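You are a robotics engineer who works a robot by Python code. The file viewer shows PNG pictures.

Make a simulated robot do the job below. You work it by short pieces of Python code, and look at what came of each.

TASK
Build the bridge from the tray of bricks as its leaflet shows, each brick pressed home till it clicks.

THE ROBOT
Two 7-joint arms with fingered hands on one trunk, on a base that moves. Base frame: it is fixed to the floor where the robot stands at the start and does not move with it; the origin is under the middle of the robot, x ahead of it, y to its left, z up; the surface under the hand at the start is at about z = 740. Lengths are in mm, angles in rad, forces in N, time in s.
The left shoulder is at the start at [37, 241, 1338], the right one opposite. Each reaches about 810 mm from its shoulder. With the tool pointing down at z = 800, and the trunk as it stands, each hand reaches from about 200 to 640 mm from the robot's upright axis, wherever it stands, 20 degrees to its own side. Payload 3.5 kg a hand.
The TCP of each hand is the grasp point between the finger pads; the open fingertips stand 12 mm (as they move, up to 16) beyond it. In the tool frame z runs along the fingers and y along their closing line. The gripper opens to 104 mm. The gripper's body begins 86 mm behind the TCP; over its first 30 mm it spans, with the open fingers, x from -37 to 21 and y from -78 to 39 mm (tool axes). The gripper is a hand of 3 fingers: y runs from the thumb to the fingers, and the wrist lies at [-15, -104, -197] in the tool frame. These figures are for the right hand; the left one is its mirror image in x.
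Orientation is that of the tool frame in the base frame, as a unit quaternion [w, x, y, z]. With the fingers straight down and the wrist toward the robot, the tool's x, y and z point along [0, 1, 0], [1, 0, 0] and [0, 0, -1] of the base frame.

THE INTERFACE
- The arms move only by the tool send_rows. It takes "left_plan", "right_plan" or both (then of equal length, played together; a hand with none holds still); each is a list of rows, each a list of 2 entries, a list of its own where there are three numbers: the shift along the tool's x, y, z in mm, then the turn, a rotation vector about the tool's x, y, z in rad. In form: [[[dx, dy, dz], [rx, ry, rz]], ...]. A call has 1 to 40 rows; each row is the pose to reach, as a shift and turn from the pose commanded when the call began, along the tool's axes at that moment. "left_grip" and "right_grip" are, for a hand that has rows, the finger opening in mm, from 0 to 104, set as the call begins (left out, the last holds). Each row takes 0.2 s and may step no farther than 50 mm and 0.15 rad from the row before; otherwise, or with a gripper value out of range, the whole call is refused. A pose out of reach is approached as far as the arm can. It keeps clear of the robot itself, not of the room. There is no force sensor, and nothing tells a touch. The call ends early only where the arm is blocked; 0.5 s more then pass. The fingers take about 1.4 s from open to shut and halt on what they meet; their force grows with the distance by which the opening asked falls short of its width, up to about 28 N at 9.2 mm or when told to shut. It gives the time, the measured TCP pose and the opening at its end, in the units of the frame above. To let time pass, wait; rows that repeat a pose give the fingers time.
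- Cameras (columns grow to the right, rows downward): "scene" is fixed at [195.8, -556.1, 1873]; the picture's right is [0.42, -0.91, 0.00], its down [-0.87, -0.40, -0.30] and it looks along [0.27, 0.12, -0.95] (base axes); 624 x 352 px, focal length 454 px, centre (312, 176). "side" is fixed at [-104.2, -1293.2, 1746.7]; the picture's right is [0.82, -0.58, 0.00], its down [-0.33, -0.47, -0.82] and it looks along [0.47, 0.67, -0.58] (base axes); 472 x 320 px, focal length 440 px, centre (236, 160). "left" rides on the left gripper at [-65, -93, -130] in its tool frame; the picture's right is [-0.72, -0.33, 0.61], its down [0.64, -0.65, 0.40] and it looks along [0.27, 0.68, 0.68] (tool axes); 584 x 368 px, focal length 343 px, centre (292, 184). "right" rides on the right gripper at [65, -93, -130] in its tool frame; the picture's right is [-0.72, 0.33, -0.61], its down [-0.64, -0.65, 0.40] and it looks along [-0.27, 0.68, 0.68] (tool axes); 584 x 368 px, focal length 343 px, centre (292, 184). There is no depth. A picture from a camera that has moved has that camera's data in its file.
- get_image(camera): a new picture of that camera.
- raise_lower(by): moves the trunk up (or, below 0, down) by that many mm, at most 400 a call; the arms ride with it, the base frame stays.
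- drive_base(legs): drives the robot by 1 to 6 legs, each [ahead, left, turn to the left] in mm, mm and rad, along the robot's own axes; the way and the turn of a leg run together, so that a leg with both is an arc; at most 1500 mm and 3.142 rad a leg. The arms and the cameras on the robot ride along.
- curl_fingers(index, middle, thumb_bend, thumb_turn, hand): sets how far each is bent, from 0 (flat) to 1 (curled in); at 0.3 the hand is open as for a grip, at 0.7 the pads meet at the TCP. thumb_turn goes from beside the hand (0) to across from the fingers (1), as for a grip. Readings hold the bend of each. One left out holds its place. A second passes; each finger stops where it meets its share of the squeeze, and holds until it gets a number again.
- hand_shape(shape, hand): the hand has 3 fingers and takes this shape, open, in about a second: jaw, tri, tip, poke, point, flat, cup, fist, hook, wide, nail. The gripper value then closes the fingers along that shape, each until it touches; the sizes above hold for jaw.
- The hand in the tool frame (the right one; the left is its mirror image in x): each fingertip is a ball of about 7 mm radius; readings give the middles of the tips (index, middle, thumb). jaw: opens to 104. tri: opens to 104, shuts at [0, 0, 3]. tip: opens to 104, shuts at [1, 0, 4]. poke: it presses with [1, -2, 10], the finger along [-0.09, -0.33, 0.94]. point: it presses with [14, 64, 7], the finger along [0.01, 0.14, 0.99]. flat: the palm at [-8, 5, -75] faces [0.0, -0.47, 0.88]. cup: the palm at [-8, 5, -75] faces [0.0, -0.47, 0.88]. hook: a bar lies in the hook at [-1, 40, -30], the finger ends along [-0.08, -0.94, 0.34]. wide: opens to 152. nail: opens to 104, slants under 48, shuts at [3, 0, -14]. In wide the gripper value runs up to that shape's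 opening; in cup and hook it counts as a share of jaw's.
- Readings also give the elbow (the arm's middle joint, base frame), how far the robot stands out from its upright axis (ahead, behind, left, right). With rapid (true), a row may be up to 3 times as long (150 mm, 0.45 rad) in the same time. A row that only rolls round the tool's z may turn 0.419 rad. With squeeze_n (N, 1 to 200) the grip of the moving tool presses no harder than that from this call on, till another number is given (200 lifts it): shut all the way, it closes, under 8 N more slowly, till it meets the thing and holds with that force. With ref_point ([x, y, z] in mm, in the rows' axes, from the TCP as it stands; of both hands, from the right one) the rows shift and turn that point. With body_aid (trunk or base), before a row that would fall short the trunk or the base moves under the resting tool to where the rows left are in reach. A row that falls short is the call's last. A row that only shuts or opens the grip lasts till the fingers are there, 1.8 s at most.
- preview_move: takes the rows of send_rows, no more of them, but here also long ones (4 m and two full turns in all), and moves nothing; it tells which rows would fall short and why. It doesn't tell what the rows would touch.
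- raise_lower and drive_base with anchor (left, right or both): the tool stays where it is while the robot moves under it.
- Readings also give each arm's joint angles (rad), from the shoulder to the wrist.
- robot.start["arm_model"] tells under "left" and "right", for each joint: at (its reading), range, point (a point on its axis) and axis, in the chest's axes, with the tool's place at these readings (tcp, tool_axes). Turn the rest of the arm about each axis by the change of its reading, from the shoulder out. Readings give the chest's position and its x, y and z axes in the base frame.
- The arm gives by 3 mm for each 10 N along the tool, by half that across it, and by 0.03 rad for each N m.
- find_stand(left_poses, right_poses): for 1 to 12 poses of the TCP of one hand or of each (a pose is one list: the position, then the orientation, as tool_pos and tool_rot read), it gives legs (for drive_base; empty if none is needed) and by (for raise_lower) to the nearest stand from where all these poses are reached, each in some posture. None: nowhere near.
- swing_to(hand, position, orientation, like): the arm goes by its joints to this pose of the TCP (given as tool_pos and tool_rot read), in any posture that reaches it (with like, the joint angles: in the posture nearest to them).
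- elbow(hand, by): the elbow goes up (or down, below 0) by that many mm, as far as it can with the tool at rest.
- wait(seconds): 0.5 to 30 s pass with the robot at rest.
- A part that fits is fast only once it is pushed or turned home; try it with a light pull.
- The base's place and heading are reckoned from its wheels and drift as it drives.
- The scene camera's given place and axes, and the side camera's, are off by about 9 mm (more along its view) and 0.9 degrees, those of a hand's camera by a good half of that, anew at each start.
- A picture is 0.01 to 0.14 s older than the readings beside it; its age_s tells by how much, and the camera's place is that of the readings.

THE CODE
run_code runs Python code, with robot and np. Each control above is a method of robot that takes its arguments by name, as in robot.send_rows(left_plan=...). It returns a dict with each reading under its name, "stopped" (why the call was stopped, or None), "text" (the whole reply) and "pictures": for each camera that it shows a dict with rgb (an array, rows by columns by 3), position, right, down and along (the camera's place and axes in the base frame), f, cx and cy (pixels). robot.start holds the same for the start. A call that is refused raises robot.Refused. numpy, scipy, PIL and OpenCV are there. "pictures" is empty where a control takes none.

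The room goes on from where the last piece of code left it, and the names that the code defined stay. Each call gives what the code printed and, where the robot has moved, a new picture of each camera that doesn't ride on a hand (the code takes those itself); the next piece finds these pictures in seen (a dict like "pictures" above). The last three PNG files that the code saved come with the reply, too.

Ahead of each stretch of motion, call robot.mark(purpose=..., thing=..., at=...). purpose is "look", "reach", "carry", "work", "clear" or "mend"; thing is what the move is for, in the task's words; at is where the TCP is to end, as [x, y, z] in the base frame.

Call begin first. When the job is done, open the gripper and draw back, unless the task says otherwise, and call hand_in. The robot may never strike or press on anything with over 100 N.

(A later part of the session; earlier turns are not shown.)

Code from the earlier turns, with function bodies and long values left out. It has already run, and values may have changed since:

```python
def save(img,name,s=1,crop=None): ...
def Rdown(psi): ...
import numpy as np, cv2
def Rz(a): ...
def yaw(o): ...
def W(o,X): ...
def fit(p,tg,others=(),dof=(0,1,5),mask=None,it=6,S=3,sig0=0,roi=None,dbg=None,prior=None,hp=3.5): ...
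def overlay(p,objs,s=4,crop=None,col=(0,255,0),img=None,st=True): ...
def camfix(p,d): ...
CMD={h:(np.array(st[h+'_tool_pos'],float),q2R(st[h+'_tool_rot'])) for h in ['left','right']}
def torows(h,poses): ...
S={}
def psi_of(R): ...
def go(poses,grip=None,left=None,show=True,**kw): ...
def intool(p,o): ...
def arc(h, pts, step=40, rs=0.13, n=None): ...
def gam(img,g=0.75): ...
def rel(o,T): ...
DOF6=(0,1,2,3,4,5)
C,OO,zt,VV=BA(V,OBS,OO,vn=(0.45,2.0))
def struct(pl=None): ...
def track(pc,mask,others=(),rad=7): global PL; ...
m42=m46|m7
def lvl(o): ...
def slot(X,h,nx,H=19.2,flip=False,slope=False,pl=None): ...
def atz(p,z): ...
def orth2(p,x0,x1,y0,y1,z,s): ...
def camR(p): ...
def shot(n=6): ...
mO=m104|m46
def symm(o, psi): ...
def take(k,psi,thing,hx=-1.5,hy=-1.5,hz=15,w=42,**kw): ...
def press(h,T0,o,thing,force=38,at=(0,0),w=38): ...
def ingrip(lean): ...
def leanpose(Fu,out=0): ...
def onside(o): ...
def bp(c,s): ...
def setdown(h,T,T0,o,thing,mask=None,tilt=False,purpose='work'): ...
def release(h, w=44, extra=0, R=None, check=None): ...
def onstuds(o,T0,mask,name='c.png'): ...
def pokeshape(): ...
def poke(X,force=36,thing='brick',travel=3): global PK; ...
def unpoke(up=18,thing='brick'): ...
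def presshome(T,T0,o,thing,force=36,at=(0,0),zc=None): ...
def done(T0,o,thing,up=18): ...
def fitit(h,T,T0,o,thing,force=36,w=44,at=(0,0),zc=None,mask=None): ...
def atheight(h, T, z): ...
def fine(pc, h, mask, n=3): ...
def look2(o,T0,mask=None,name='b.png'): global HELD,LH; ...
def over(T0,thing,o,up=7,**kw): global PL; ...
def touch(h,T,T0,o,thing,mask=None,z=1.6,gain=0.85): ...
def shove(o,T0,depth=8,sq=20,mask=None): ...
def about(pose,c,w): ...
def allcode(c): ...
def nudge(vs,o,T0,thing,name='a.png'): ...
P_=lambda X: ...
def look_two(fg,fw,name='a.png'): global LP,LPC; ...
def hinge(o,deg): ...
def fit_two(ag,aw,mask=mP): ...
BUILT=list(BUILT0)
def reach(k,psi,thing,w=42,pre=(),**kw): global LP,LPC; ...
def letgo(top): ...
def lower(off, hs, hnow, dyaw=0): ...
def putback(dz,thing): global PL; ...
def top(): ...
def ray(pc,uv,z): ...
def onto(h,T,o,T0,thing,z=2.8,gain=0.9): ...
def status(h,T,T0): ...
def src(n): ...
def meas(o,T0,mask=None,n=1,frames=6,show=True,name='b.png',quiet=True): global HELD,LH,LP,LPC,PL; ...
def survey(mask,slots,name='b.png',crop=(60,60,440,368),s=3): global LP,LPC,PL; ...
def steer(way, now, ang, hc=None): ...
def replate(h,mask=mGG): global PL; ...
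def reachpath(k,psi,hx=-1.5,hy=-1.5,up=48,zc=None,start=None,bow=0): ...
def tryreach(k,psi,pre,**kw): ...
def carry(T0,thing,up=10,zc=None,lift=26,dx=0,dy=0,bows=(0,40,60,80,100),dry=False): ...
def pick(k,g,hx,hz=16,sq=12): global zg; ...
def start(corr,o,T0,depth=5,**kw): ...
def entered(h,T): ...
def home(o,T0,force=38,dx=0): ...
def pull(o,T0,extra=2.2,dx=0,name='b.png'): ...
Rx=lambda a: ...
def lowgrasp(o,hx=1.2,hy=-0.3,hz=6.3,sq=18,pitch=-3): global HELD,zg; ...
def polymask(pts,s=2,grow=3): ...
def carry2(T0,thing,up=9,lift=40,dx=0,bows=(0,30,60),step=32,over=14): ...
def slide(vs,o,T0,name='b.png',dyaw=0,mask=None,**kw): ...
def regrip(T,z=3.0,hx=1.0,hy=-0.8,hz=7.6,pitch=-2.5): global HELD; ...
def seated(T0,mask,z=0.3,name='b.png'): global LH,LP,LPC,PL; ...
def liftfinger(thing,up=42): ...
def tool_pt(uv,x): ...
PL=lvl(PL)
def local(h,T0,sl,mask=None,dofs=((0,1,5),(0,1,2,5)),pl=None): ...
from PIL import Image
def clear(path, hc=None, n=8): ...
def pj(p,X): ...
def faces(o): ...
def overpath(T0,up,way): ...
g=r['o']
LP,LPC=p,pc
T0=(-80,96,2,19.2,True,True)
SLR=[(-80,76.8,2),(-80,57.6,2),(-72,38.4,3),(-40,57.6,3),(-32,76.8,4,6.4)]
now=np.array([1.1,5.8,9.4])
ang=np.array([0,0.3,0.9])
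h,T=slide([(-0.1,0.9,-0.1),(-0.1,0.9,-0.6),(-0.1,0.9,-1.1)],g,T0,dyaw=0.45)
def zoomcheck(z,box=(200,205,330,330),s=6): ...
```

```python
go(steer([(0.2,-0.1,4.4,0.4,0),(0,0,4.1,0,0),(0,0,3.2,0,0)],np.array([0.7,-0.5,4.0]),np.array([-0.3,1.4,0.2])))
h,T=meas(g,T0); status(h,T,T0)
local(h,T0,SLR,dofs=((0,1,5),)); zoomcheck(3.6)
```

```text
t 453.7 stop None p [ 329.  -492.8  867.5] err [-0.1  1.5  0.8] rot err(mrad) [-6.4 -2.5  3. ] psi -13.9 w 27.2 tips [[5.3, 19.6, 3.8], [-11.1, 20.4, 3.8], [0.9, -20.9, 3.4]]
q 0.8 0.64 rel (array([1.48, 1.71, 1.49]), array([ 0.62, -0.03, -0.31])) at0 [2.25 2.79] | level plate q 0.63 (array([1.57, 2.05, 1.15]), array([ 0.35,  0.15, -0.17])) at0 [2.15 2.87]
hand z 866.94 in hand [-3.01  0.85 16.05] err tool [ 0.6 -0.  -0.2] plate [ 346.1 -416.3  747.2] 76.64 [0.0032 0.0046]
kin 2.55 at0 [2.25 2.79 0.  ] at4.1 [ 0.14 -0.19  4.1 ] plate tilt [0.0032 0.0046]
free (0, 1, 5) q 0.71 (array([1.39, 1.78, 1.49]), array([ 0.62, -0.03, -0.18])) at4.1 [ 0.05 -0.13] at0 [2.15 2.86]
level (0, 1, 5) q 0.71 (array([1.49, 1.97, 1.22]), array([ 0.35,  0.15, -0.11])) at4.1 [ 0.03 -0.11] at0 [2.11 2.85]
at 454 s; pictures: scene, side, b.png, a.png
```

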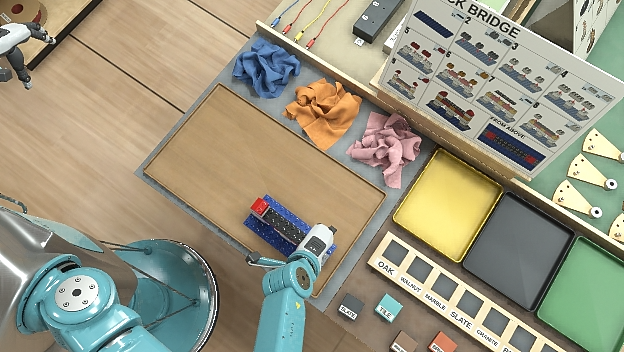

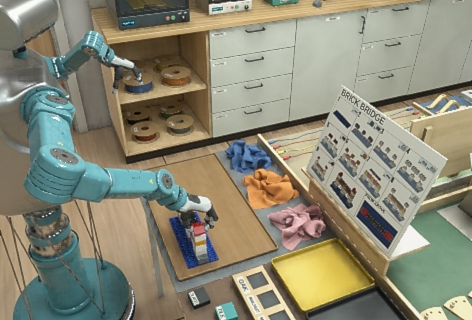

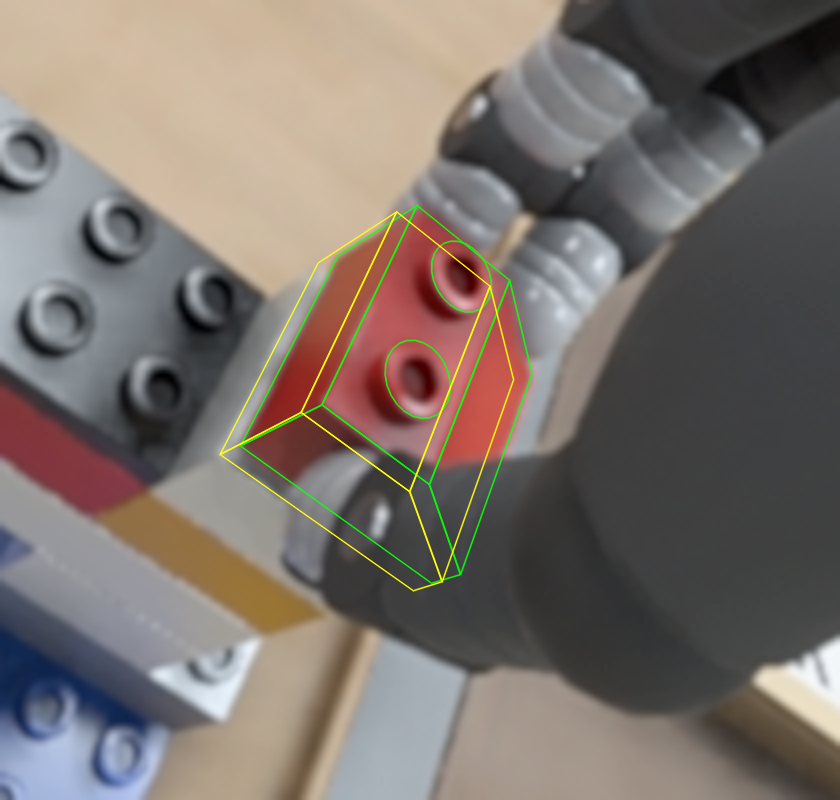

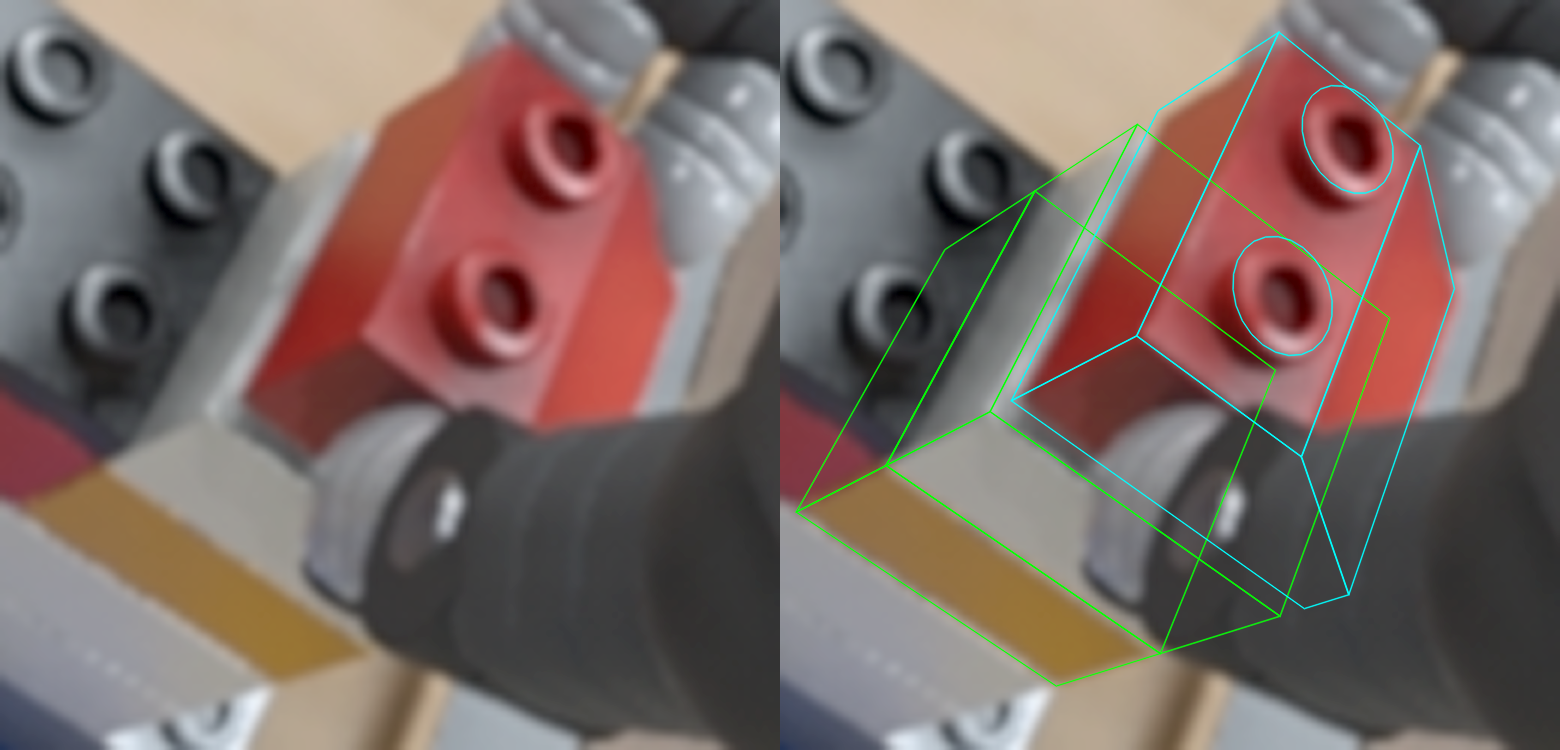

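```python
h,T=start((0.0,0.0),g,T0,depth=4.5); status(h,T,T0)
local(h,T0,SLR,dofs=((0,1,5),))
```

```text
t 454.6 stop None p [ 329.7 -493.7  866.6] err [0.8 0.5 4.4] rot err(mrad) [-6.7 -5.3  2.9] psi -13.9 w 27.1 tips [[5.3, 19.6, 3.8], [-9.9, 20.1, 3.2], [0.9, -20.9, 3.4]]
q 0.79 0.64 rel (array([0.95, 0.68, 1.57]), array([-0.66, -1.35,  0.22])) at0 [1.76 1.84] | level plate q 0.63 (array([1.  , 0.95, 1.31]), array([-0.87, -1.24,  0.31])) at0 [1.66 1.91]
hand z 865.96 in hand [-2.69 -0.45 14.37] err tool [ 1.   0.1 -3.8] plate [ 346.2 -416.4  747.7] 76.45 [0.002  0.0037]
hand step [ 0.25  0.09 -0.98] plate step [-0.11 -0.07  0.53] at0 was [2.25 2.79] at 4.1 [-0.35 -1.18]
kin 1.57 at0 [1.76 1.84 0.  ] at4.1 [-0.35 -1.18  4.1 ] plate tilt [0.002  0.0037]
free (0, 1, 5) q 0.71 (array([0.88, 0.67, 1.57]), array([-0.66, -1.35,  0.26])) at4.1 [-0.42 -1.19] at0 [1.68 1.83]
level (0, 1, 5) q 0.71 (array([0.93, 0.81, 1.41]), array([-0.87, -1.24,  0.31])) at4.1 [-0.44 -1.16] at0 [1.65 1.84]
at 455 s; pictures: scene, side, a.png
```

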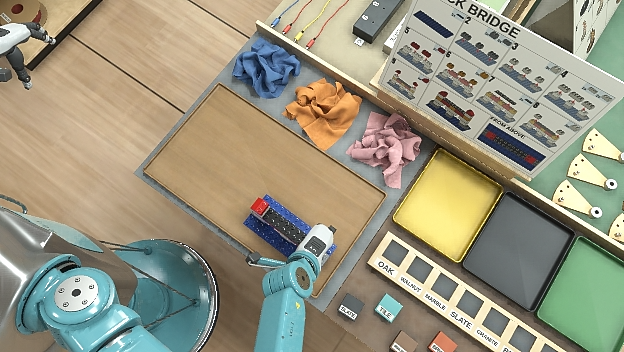

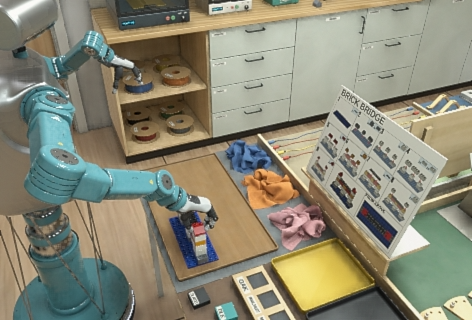

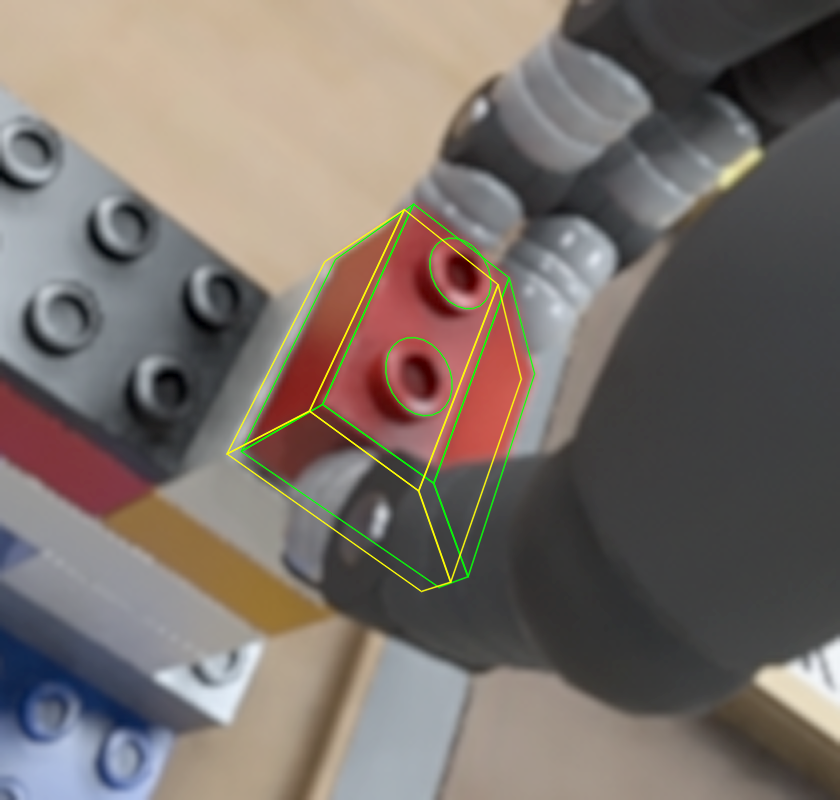

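```python
h,T=home(g,T0,dx=-1.0); status(h,T,T0)
local(h,T0,SLR,dofs=((0,1,5),)); zoomcheck(0)
```

```text
t 455.8 stop None p [ 330.3 -493.5  862.4] err [ 2.   1.6 11.8] rot err(mrad) [ -7.8 -13.7   4.4] psi -13.81 w 25.1 tips [[4.9, 18.7, 3.7], [-11.2, 19.8, 2.5], [0.7, -21.2, 3.4]]
q 0.84 0.63 rel (array([ 1.3 ,  1.66, -2.34]), array([ 0.57, -1.1 , -0.11])) at0 [ 0.07 -0.11] | level plate q 0.62 (array([ 1.34,  2.02, -2.71]), array([ 0.26, -0.94,  0.03])) at0 [-0.07 -0.02]
hand z 861.34 in hand [-3.56  0.5  14.05] err tool [  2.3   0.1 -10.7] plate [ 345.7 -416.6  747.4] 76.38 [0.0028 0.0053]
hand step [ 0.13  0.48 -4.63] plate step [-0.34  0.46 -0.33] at0 was [1.76 1.84] at 4.1 [-2.09 -3.23]
kin -3.06 at0 [ 0.07 -0.11 -0.  ] at4.1 [-2.09 -3.23  4.1 ] plate tilt [0.0028 0.0053]
free (0, 1, 5) q 0.73 (array([ 1.18,  1.74, -2.34]), array([ 0.57, -1.1 ,  0.01])) at4.1 [-2.2  -3.16] at0 [-0.05 -0.04]
level (0, 1, 5) q 0.73 (array([ 1.26,  1.87, -2.58]), array([ 0.26, -0.94,  0.04])) at4.1 [-2.21 -3.15] at0 [-0.08 -0.07]
at 456 s; pictures: scene, side, b.png, a.png
```

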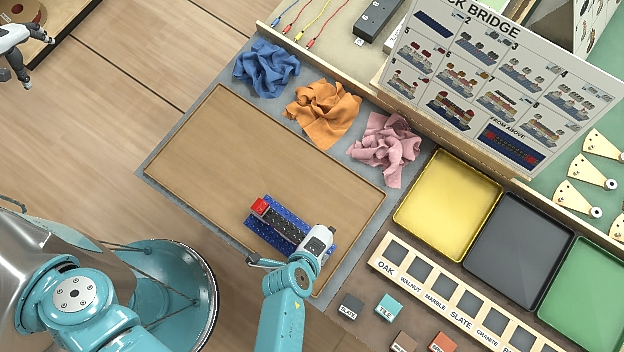

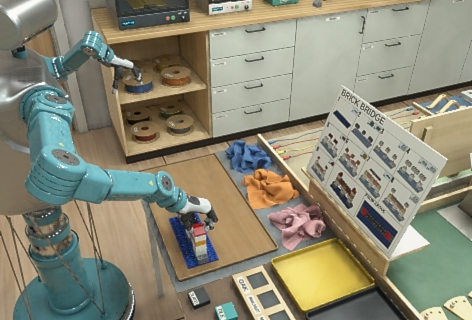

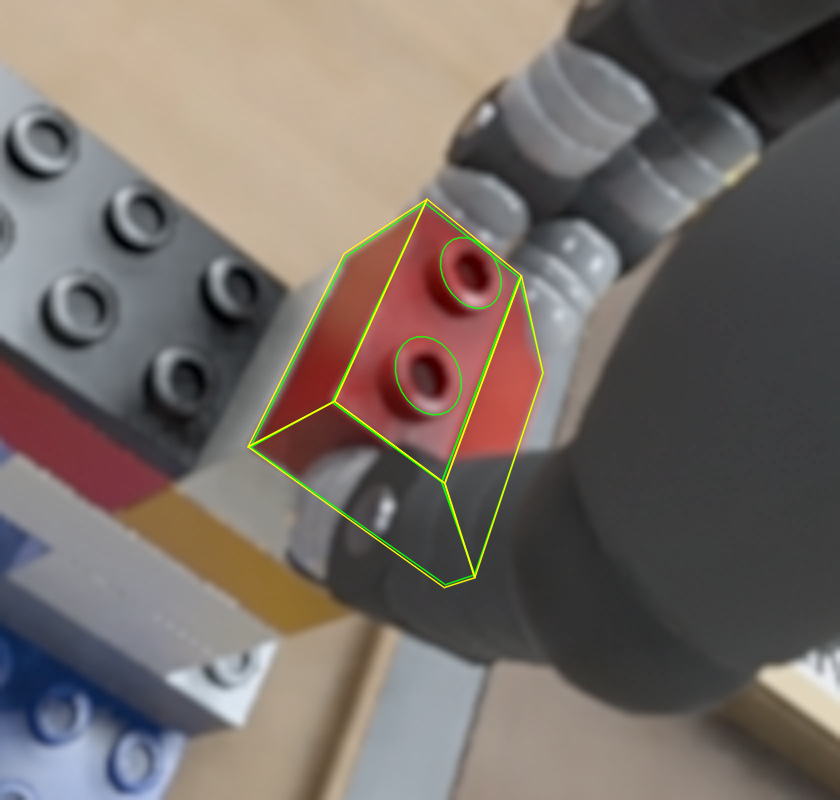

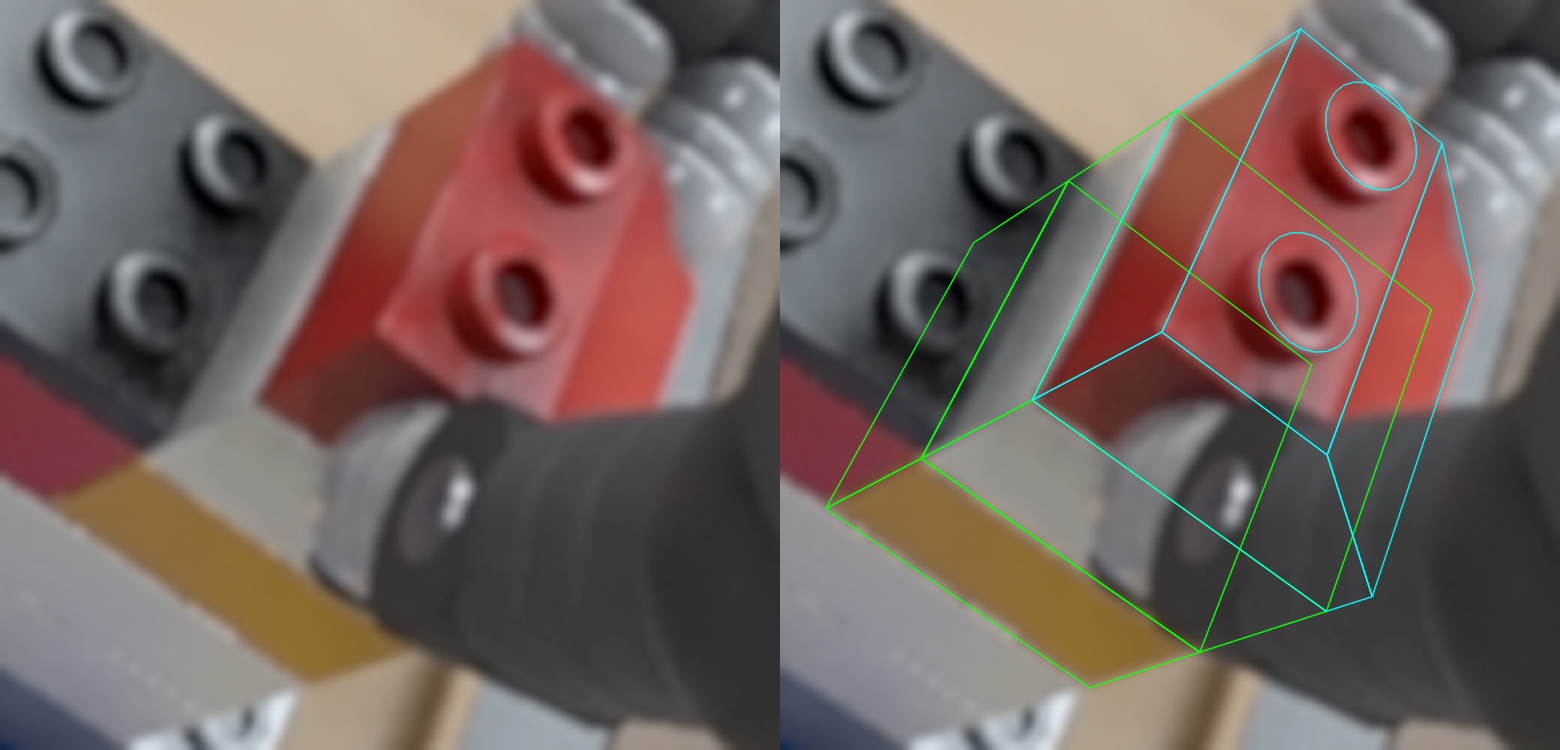

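```python
h,T,lf=pull(g,T0,extra=2.8,dx=0.5)
local(h,T0,SLR,dofs=((0,1,5),)); zoomcheck(0)
```

```text
t 456.9 stop None p [ 328.3 -493.9  866. ] err [-0.7  0.9  0.1] rot err(mrad) [-4.8 -1.2  3. ] psi -13.9 w 25.7 tips [[5.5, 19.4, 3.8], [-11.2, 20.0, 4.3], [0.7, -21.2, 3.4]]
q 0.84 0.64 rel (array([ 0.97,  1.26, -1.86]), array([ 0.36, -0.8 , -0.04])) at0 [ 0.05 -0.09] | level plate q 0.58 (array([ 0.4 ,  1.16, -1.4 ]), array([-0.04, -1.59, -0.44])) at0 [-0.32  0.16]
hand z 866.16 in hand [-3.18 -0.02 15.33] err tool [ 0.1 -2.5 -0.2] plate [ 343.1 -419.1  749.1] 76.04 [-0.0139  0.0068]
replate q 0.64 [ 343.1 -419.1  749.1] 76.05 [-0.0139  0.0068] (array([ 0.97,  1.26, -1.87]), array([ 0.35, -0.8 , -0.04])) at0 [ 0.05 -0.1  -0.  ]
plate lifted here 2.5
free (0, 1, 5) q 0.73 (array([ 0.89,  1.27, -1.87]), array([ 0.35, -0.8 , -0.  ])) at4.1 [-2.04 -3.08] at0 [-0.03 -0.09]
level (0, 1, 5) q 0.71 (array([ 0.65,  0.87, -0.76]), array([-0.04, -1.59, -0.33])) at4.1 [-1.83 -2.63] at0 [0.26 0.32]
at 457 s; pictures: scene, side, b.png, a.png
```

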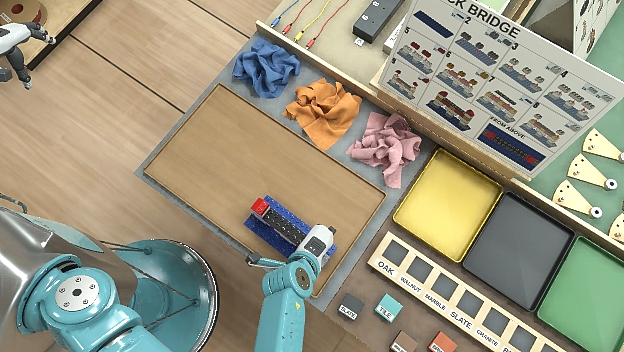

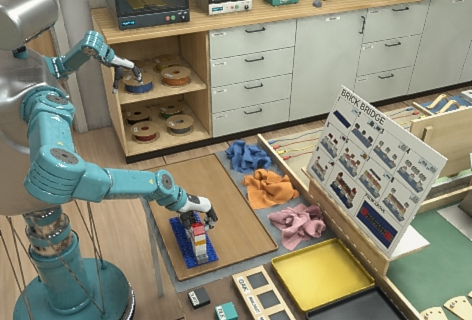

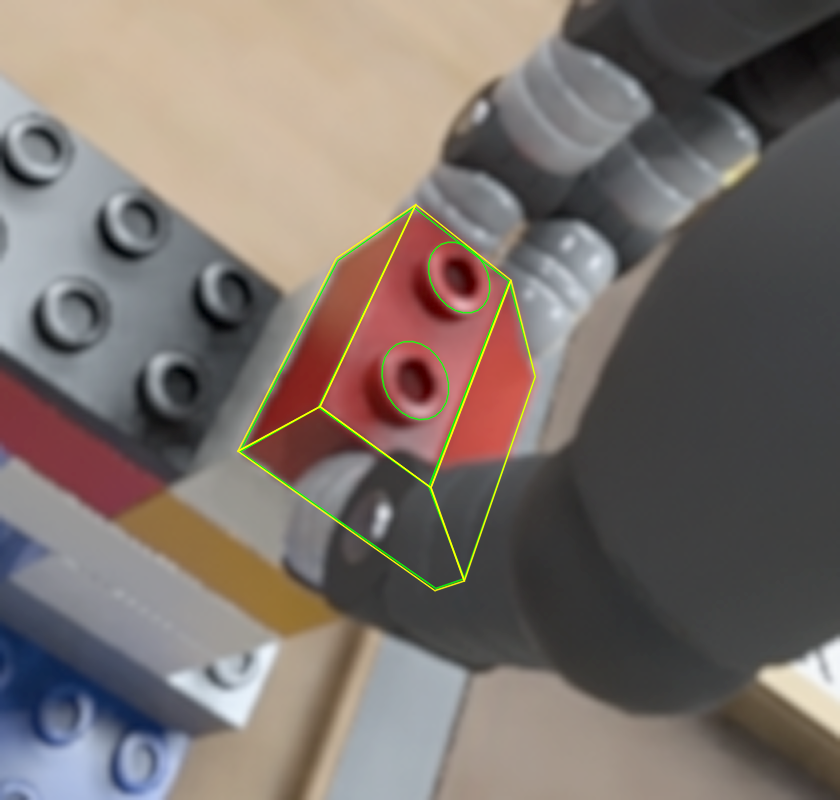

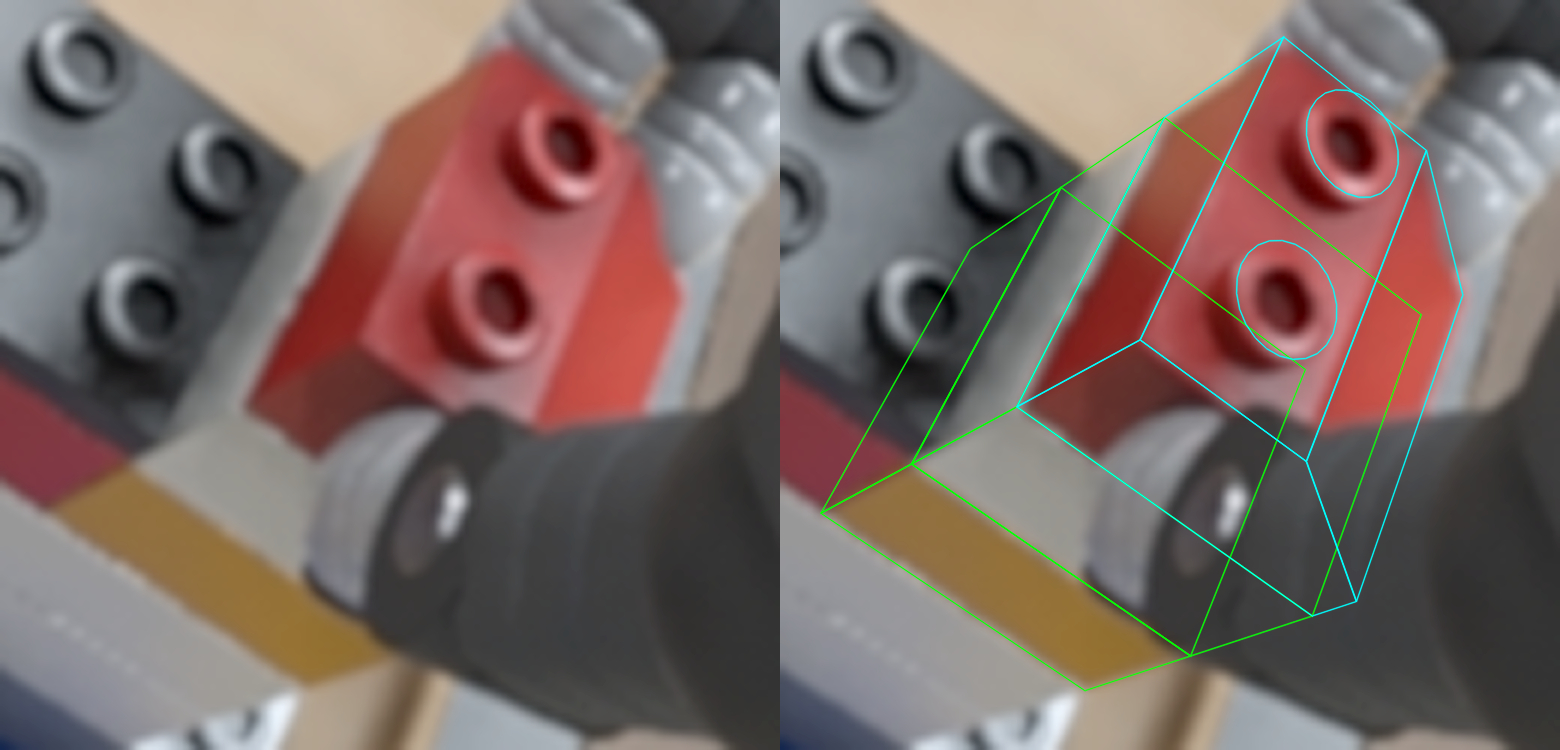

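```python
BUILT.append(T0)
pl=lvl(PL); pl['t'][2]=zt
pts=np.array([W(pl,[X,16,6.4+z]) for X in np.linspace(-112,112,15) for z in (0,40,80,115)])
cam_t=LP['tR'].T@(LPC['position']-LP['tp']); ax=[LP['tR'].T@np.array(LPC[k]) for k in ('right','down','along')]
sv=CMD['right']; res=[]
for x in (290,320,350):
  for y in (-520,-560,-600):
    for z in (920,950,980):
      for psi in (-14,5,25):
        R=Rdown(psi); P=np.array([x,y,z],float)
        c=dict(LPC,position=P+R@cam_t,right=R@ax[0],down=R@ax[1],along=R@ax[2]); uv=pj(c,pts)
        ok=(uv[:,0]>3)&(uv[:,0]<581)&(uv[:,1]>3)&(uv[:,1]<365); ok[ok]&=mO[uv[ok,1].astype(int),uv[ok,0].astype(int)]==0
        res.append((round(ok.mean(),2),x,y,z,psi))
res.sort(reverse=True)
for r_ in res[:14]:
    t=robot.preview_move(right_plan=torows('right',[(sv[0]+[0,0,26],sv[1]),(np.array(r_[1:4],float),Rdown(r_[4]))]))['text'][:60]
    print(r_,t.split('\n')[0])
```

```text
(np.float64(1.0), 350, -520, 980, 25) every row is in reach
(np.float64(1.0), 350, -520, 950, 25) every row is in reach
(np.float64(1.0), 350, -560, 980, 25) every row is in reach
(np.float64(1.0), 320, -520, 980, 25) every row is in reach
(np.float64(1.0), 320, -520, 950, 25) every row is in reach
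(np.float64(1.0), 320, -560, 980, 25) every row is in reach
(np.float64(1.0), 290, -520, 980, 25) every row is in reach
(np.float64(1.0), 290, -520, 980, 5) every row is in reach
(np.float64(1.0), 290, -520, 950, 25) every row is in reach
(np.float64(1.0), 290, -520, 950, 5) every row is in reach
(np.float64(1.0), 290, -560, 980, 25) every row is in reach
(np.float64(0.98), 350, -520, 920, 25) every row is in reach
(np.float64(0.98), 320, -520, 920, 25) every row is in reach
(np.float64(0.98), 290, -520, 920, 25) every row is in reach
at 457 s; pictures: scene, side
```

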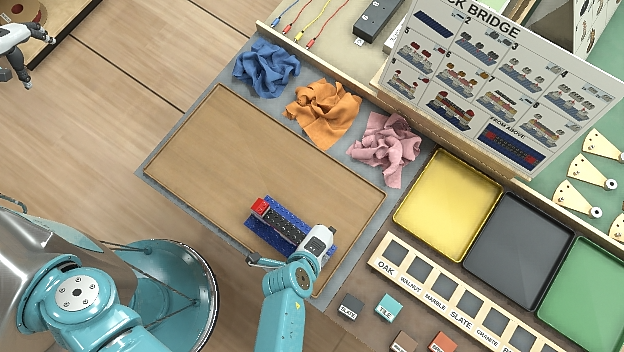

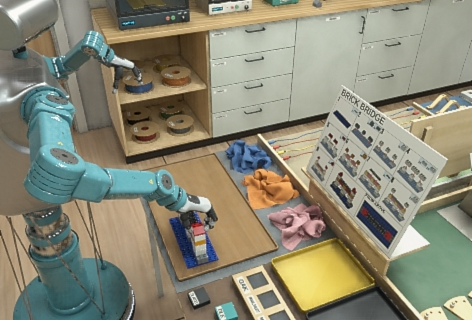

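```python
putback(2.6,'red slope brick')
pre=letgo(top()); sv=CMD['right']; CMD['right']=pre[-1]
end=np.array([278.,-535,962]); path=arc('right',[(pre[-1][0]+[-6,-5,24],Rdown(-9)),(end,Rdown(10))]); CMD['right']=sv
t=robot.preview_move(right_plan=torows('right',pre+path))['text']; print(t[:80])
assert t.startswith('every row')
robot.mark(purpose='clear',thing='bridge',at=end.tolist())
go(pre+path,grip=64)
p=shot(10); pc=camfix(p,C['right']); LP,LPC=p,pc
save(gam(overlay(pc,[],2)),'a.png')
```

```text
t 457.7 stop None p [ 328.  -495.3  864.3] err [-1.  -0.5  1. ] rot err(mrad) [-4.8 -1.2  1.8] psi -13.97 w 25.1 tips [[6.1, 20.1, 4.3], [-11.2, 20.0, 4.3], [0.6, -22.1, 2.9]]
every row is in reach
right fingertips at the last pose, as now bent (base frame
 t 461.1 stop None p [ 276.6 -532.5  962.9] err [-1.4  2.5  0.9] rot err(mrad) [ 3.3 -5.4  5.3] psi 10.3 w 65.5 tips [[6.1, 39.8, 4.3], [-11.2, 38.8, 4.0], [0.2, -39.6, 2.9]]
at 461 s; pictures: scene, side, a.png
```

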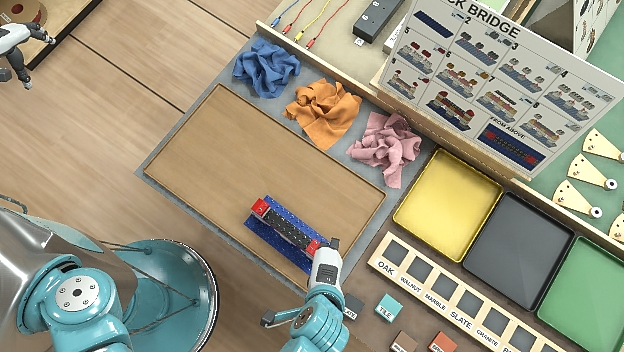

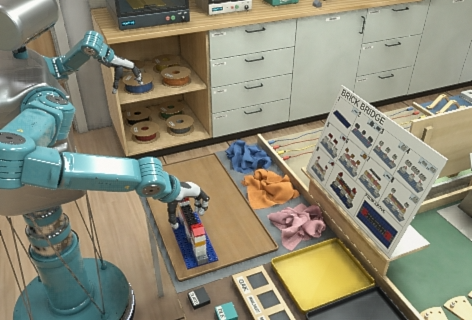

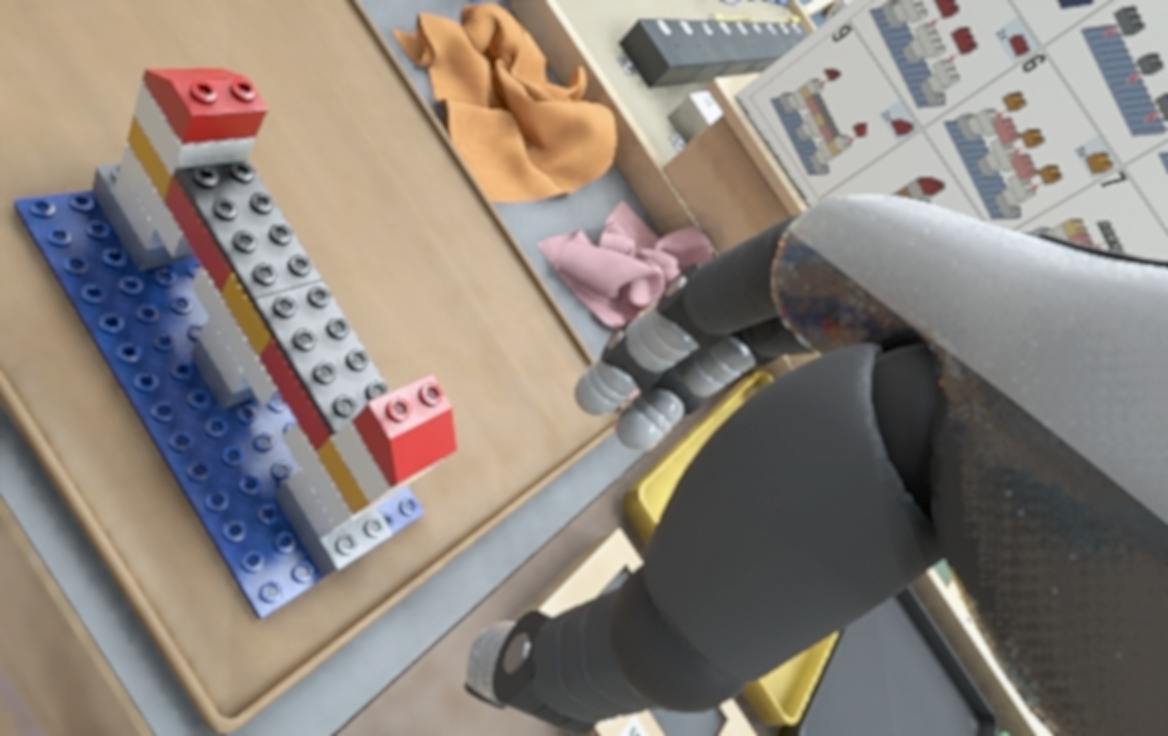

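```python
r=track(pc,mO)
for s_ in BUILT:
    T=slot(*s_); oth=[PL]+[slot(*x) for x in BUILT if x!=s_]
    r=fit(pc,T,oth,mask=mO,dof=(2,),it=7,S=5)
    if r: print(s_[:3],'q',round(r['q'],2),'px',r['npx'],'dz',rel(r['o'],T)[0][2],'sd',r['sd'].round(2))
box=(0,20,250,320)
im=gam(overlay(pc,[],5,box)); Image.fromarray(im).rotate(58,Image.BICUBIC,expand=True).crop((130,330,1800,1350)).save('a.png')
fr=[robot.get_image(camera='scene')['pictures']['scene']['rgb'].astype(float) for i in range(10)]
A=np.mean(fr,0).astype(np.uint8)
Image.fromarray(A[50:190,385:565]).resize((1440,1120),Image.LANCZOS).rotate(28,Image.BICUBIC).save('b.png')
Image.fromarray(A[180:290,230:350]).resize((960,880),Image.LANCZOS).rotate(38,Image.BICUBIC).save('c.png')
```

```text
plate hough 0.39 (np.float64(-0.3), np.float64(0.3), 0.0, 59) q 0.68 [ 342.9 -418.6  747.7] 75.98 [0.    0.005 1.   ]
(88, 0, 3) q 0.81 px 779 dz -0.56 sd [0.13]
(-88, 0, 3) q 0.79 px 1078 dz -0.58 sd [0.09]
(0, 0, 2) q 0.83 px 400 dz 0.6 sd [0.67]
(0, 19.2, 2) q 0.75 px 405 dz -0.58 sd [0.18]
(-80, 19.2, 2) q 0.78 px 390 dz -0.76 sd [0.19]
(80, 19.2, 2) q 0.87 px 409 dz -0.14 sd [0.1]
(0, 38.4, 4) q 0.54 px 806 dz 0.81 sd [0.44]
(-72, 38.4, 3) q 0.74 px 611 dz 0.56 sd [0.24]
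(72, 38.4, 3) q 0.77 px 655 dz 0.03 sd [0.18]
(40, 57.6, 3) q 0.85 px 640 dz 1.26 sd [0.22]
(-40, 57.6, 3) q 0.92 px 656 dz 1.41 sd [0.09]
(80, 57.6, 2) q 0.92 px 399 dz 2.55 sd [0.39]
(0, 57.6, 2) q 0.83 px 407 dz 2.67 sd [0.65]
(-80, 57.6, 2) q 0.92 px 464 dz 0.74 sd [0.42]
(32, 76.8, 4) q 0.71 px 2914 dz 0.01 sd [0.05]
(-32, 76.8, 4) q 0.87 px 2824 dz -0.08 sd [0.04]
(80, 76.8, 2) q 0.8 px 902 dz -0.49 sd [0.05]
(-80, 76.8, 2) q 0.95 px 596 dz -0.83 sd [0.09]
(80, 96, 2) q 0.66 px 1983 dz -0.18 sd [0.04]
(-80, 96, 2) q 0.89 px 2033 dz -0.31 sd [0.04]
at 461 s; pictures: a.png, b.png, c.png
```

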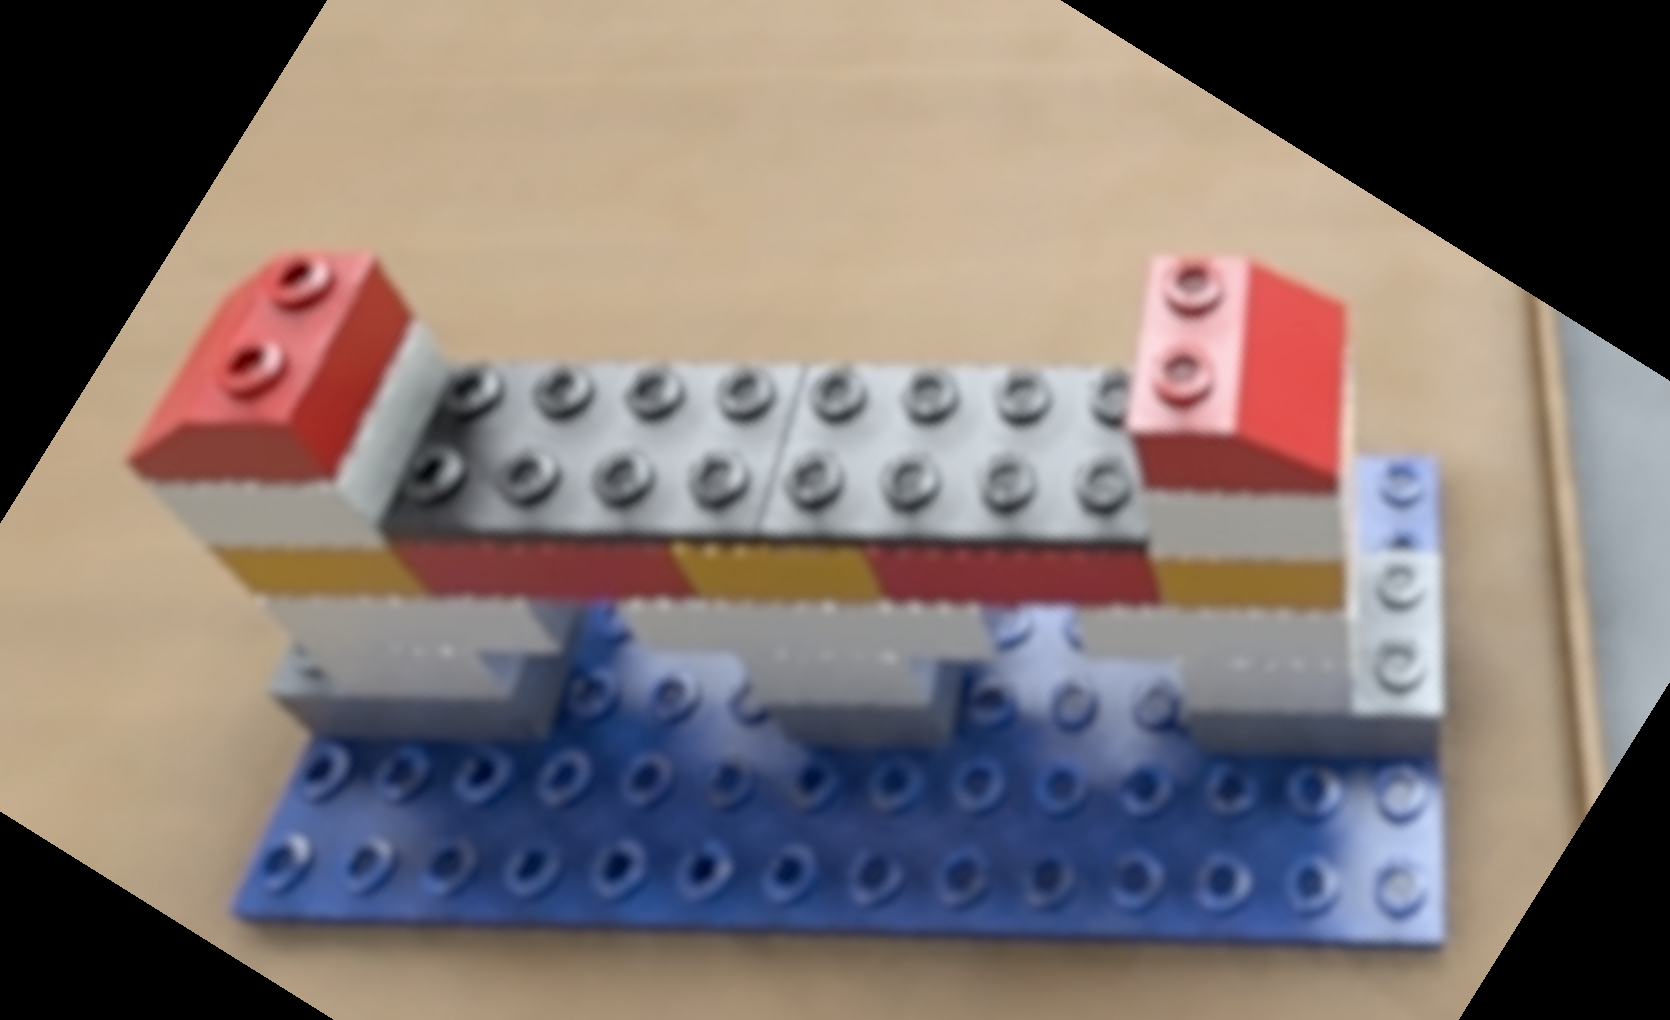

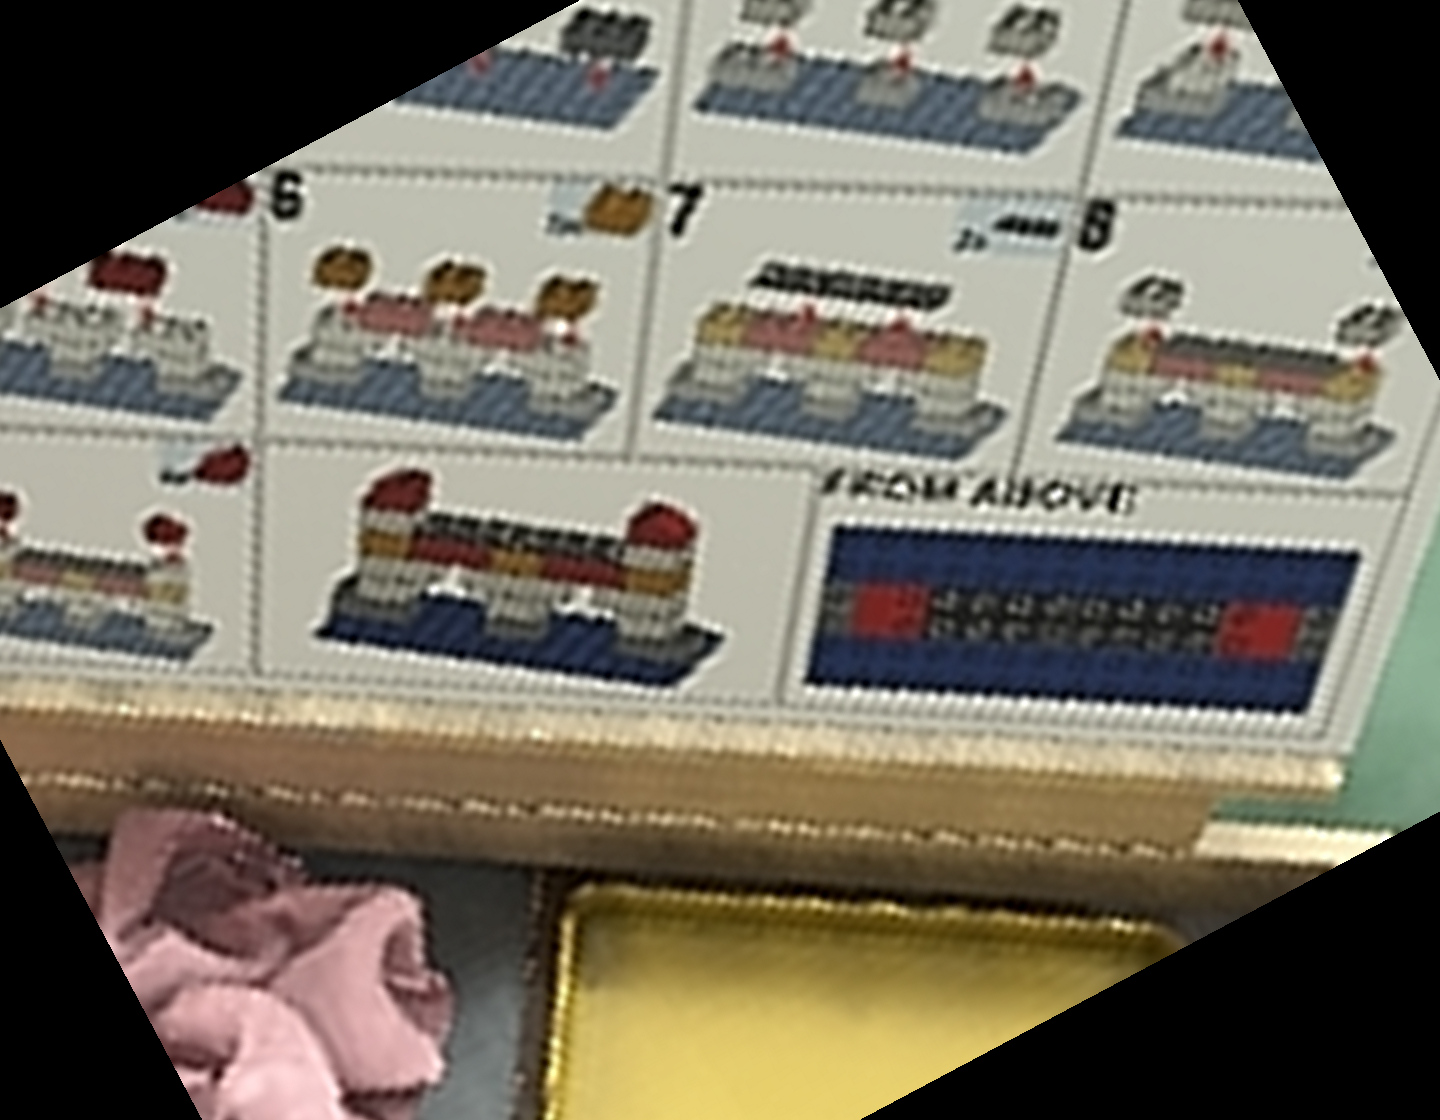

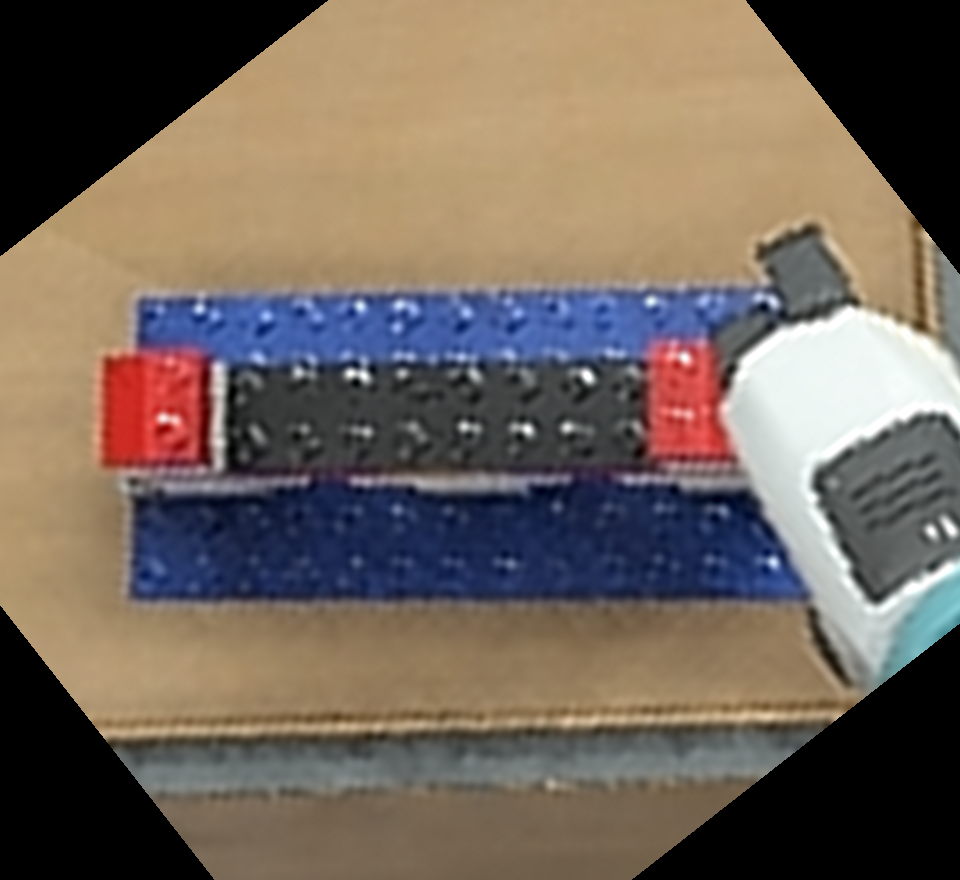

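```python
PL=lvl(PL); PL['t'][2]=zt
TP=(-32,76.8,4,6.4); o=slot(*TP); Rg=Rdown(yaw(PL)-90)
tgt=o['t']-Rg@[-4,-1.3,8.1]; hov=tgt+[0,0,24]
p0_,R0_=CMD['right']
path=arc('right',[((p0_+hov)/2*[1,1,0]+[0,0,935],Rdown(-2)),(hov+[-2,-5,36],Rdown(psi_of(Rg)+1)),(hov,Rg)])
print([q.round(0).tolist() for q,R in path])
t=robot.preview_move(right_plan=torows('right',path+[(tgt,Rg),(tgt+Rz(yaw(PL))@[56,0,0],Rg)]))['text']; print(t[:200])
```

```text
[[293.0, -513.0, 950.0], [308.0, -491.0, 935.0], [325.0, -466.0, 918.0], [336.0, -450.0, 896.0], [337.0, -446.0, 863.0]]
every row is in reach
right fingertips at the last pose, as now bent (base frame): [[389.0, -394.0, 835.0], [385.0, -411.0, 835.0], [311.0, -381.0, 836.0]]
at 461 s; pictures: scene, side
```

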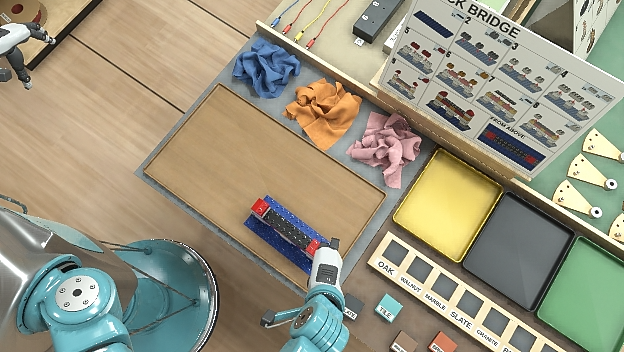

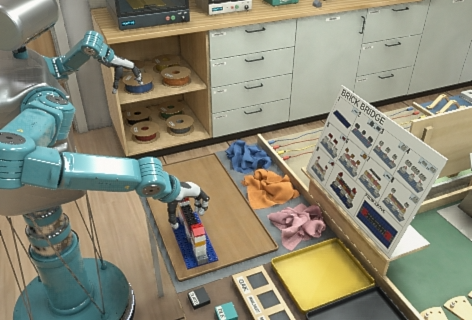

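```python
robot.mark(purpose='reach',thing='black deck plate',at=tgt.tolist())
go(path,grip=44)
def deck(TP,mask,name='a.png'):
    global LP,LPC,PL
    p=shot(8); pc=camfix(p,C['right']); LP,LPC=p,pc
    track(pc,mask)
    for i in range(2): r=fit(pc,struct(),[],mask=mask,dof=DOF6,it=6,prior=[3,3,1.5,0.12,0.12,1] ); PL=r['o']
    T=slot(*TP); oth=[PL]+[slot(*x) for x in BUILT if x!=TP]
    r6=fit(pc,T,oth,mask=mask,dof=(2,3,4),it=7,S=4); rz=fit(pc,T,oth,mask=mask,dof=(2,),it=7,S=4)
    print('plate',PL['t'].round(1),round(yaw(PL),2),PL['R'][2,:2].round(4),'lifted here',(W(PL,[TP[0],0,0])[2]-zt).round(1),'| deck q',round(r6['q'],2),rel(r6['o'],T),'dz only',rel(rz['o'],T)[0][2],'| in tool',intool(p,T)[0].round(2))
    save(np.hstack([gam(overlay(pc,[],4,(150,140,350,368))),gam(overlay(pc,[T],4,(150,140,350,368)))]),name); return T
T=deck(TP,m42)
```

```text
t 462.6 stop None p [ 336.5 -443.9  864.6] err [-0.9  2.2  1.6] rot err(mrad) [ 2.8 -0.3  2. ] psi -13.9 w 44.7 tips [[6.1, 28.6, 3.9], [-10.8, 28.4, 3.8], [0.1, -30.3, 3.0]]
plate hough 0.5 (np.float64(1.6), np.float64(0.7), 0.0, 41) q 0.69 [ 344.5 -417.7  747.4] 76.14 [0.002 0.005 1.   ]
plate [ 344.5 -417.7  747.4] 76.14 [0.0022 0.0051] lifted here -0.4 | deck q 0.75 (array([ 0.02,  0.14, -0.23]), array([ 1.28, -0.21,  0.  ])) dz only -0.15 | in tool [-4.68  2.4  33.26]
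at 463 s; pictures: scene, side, a.png
```

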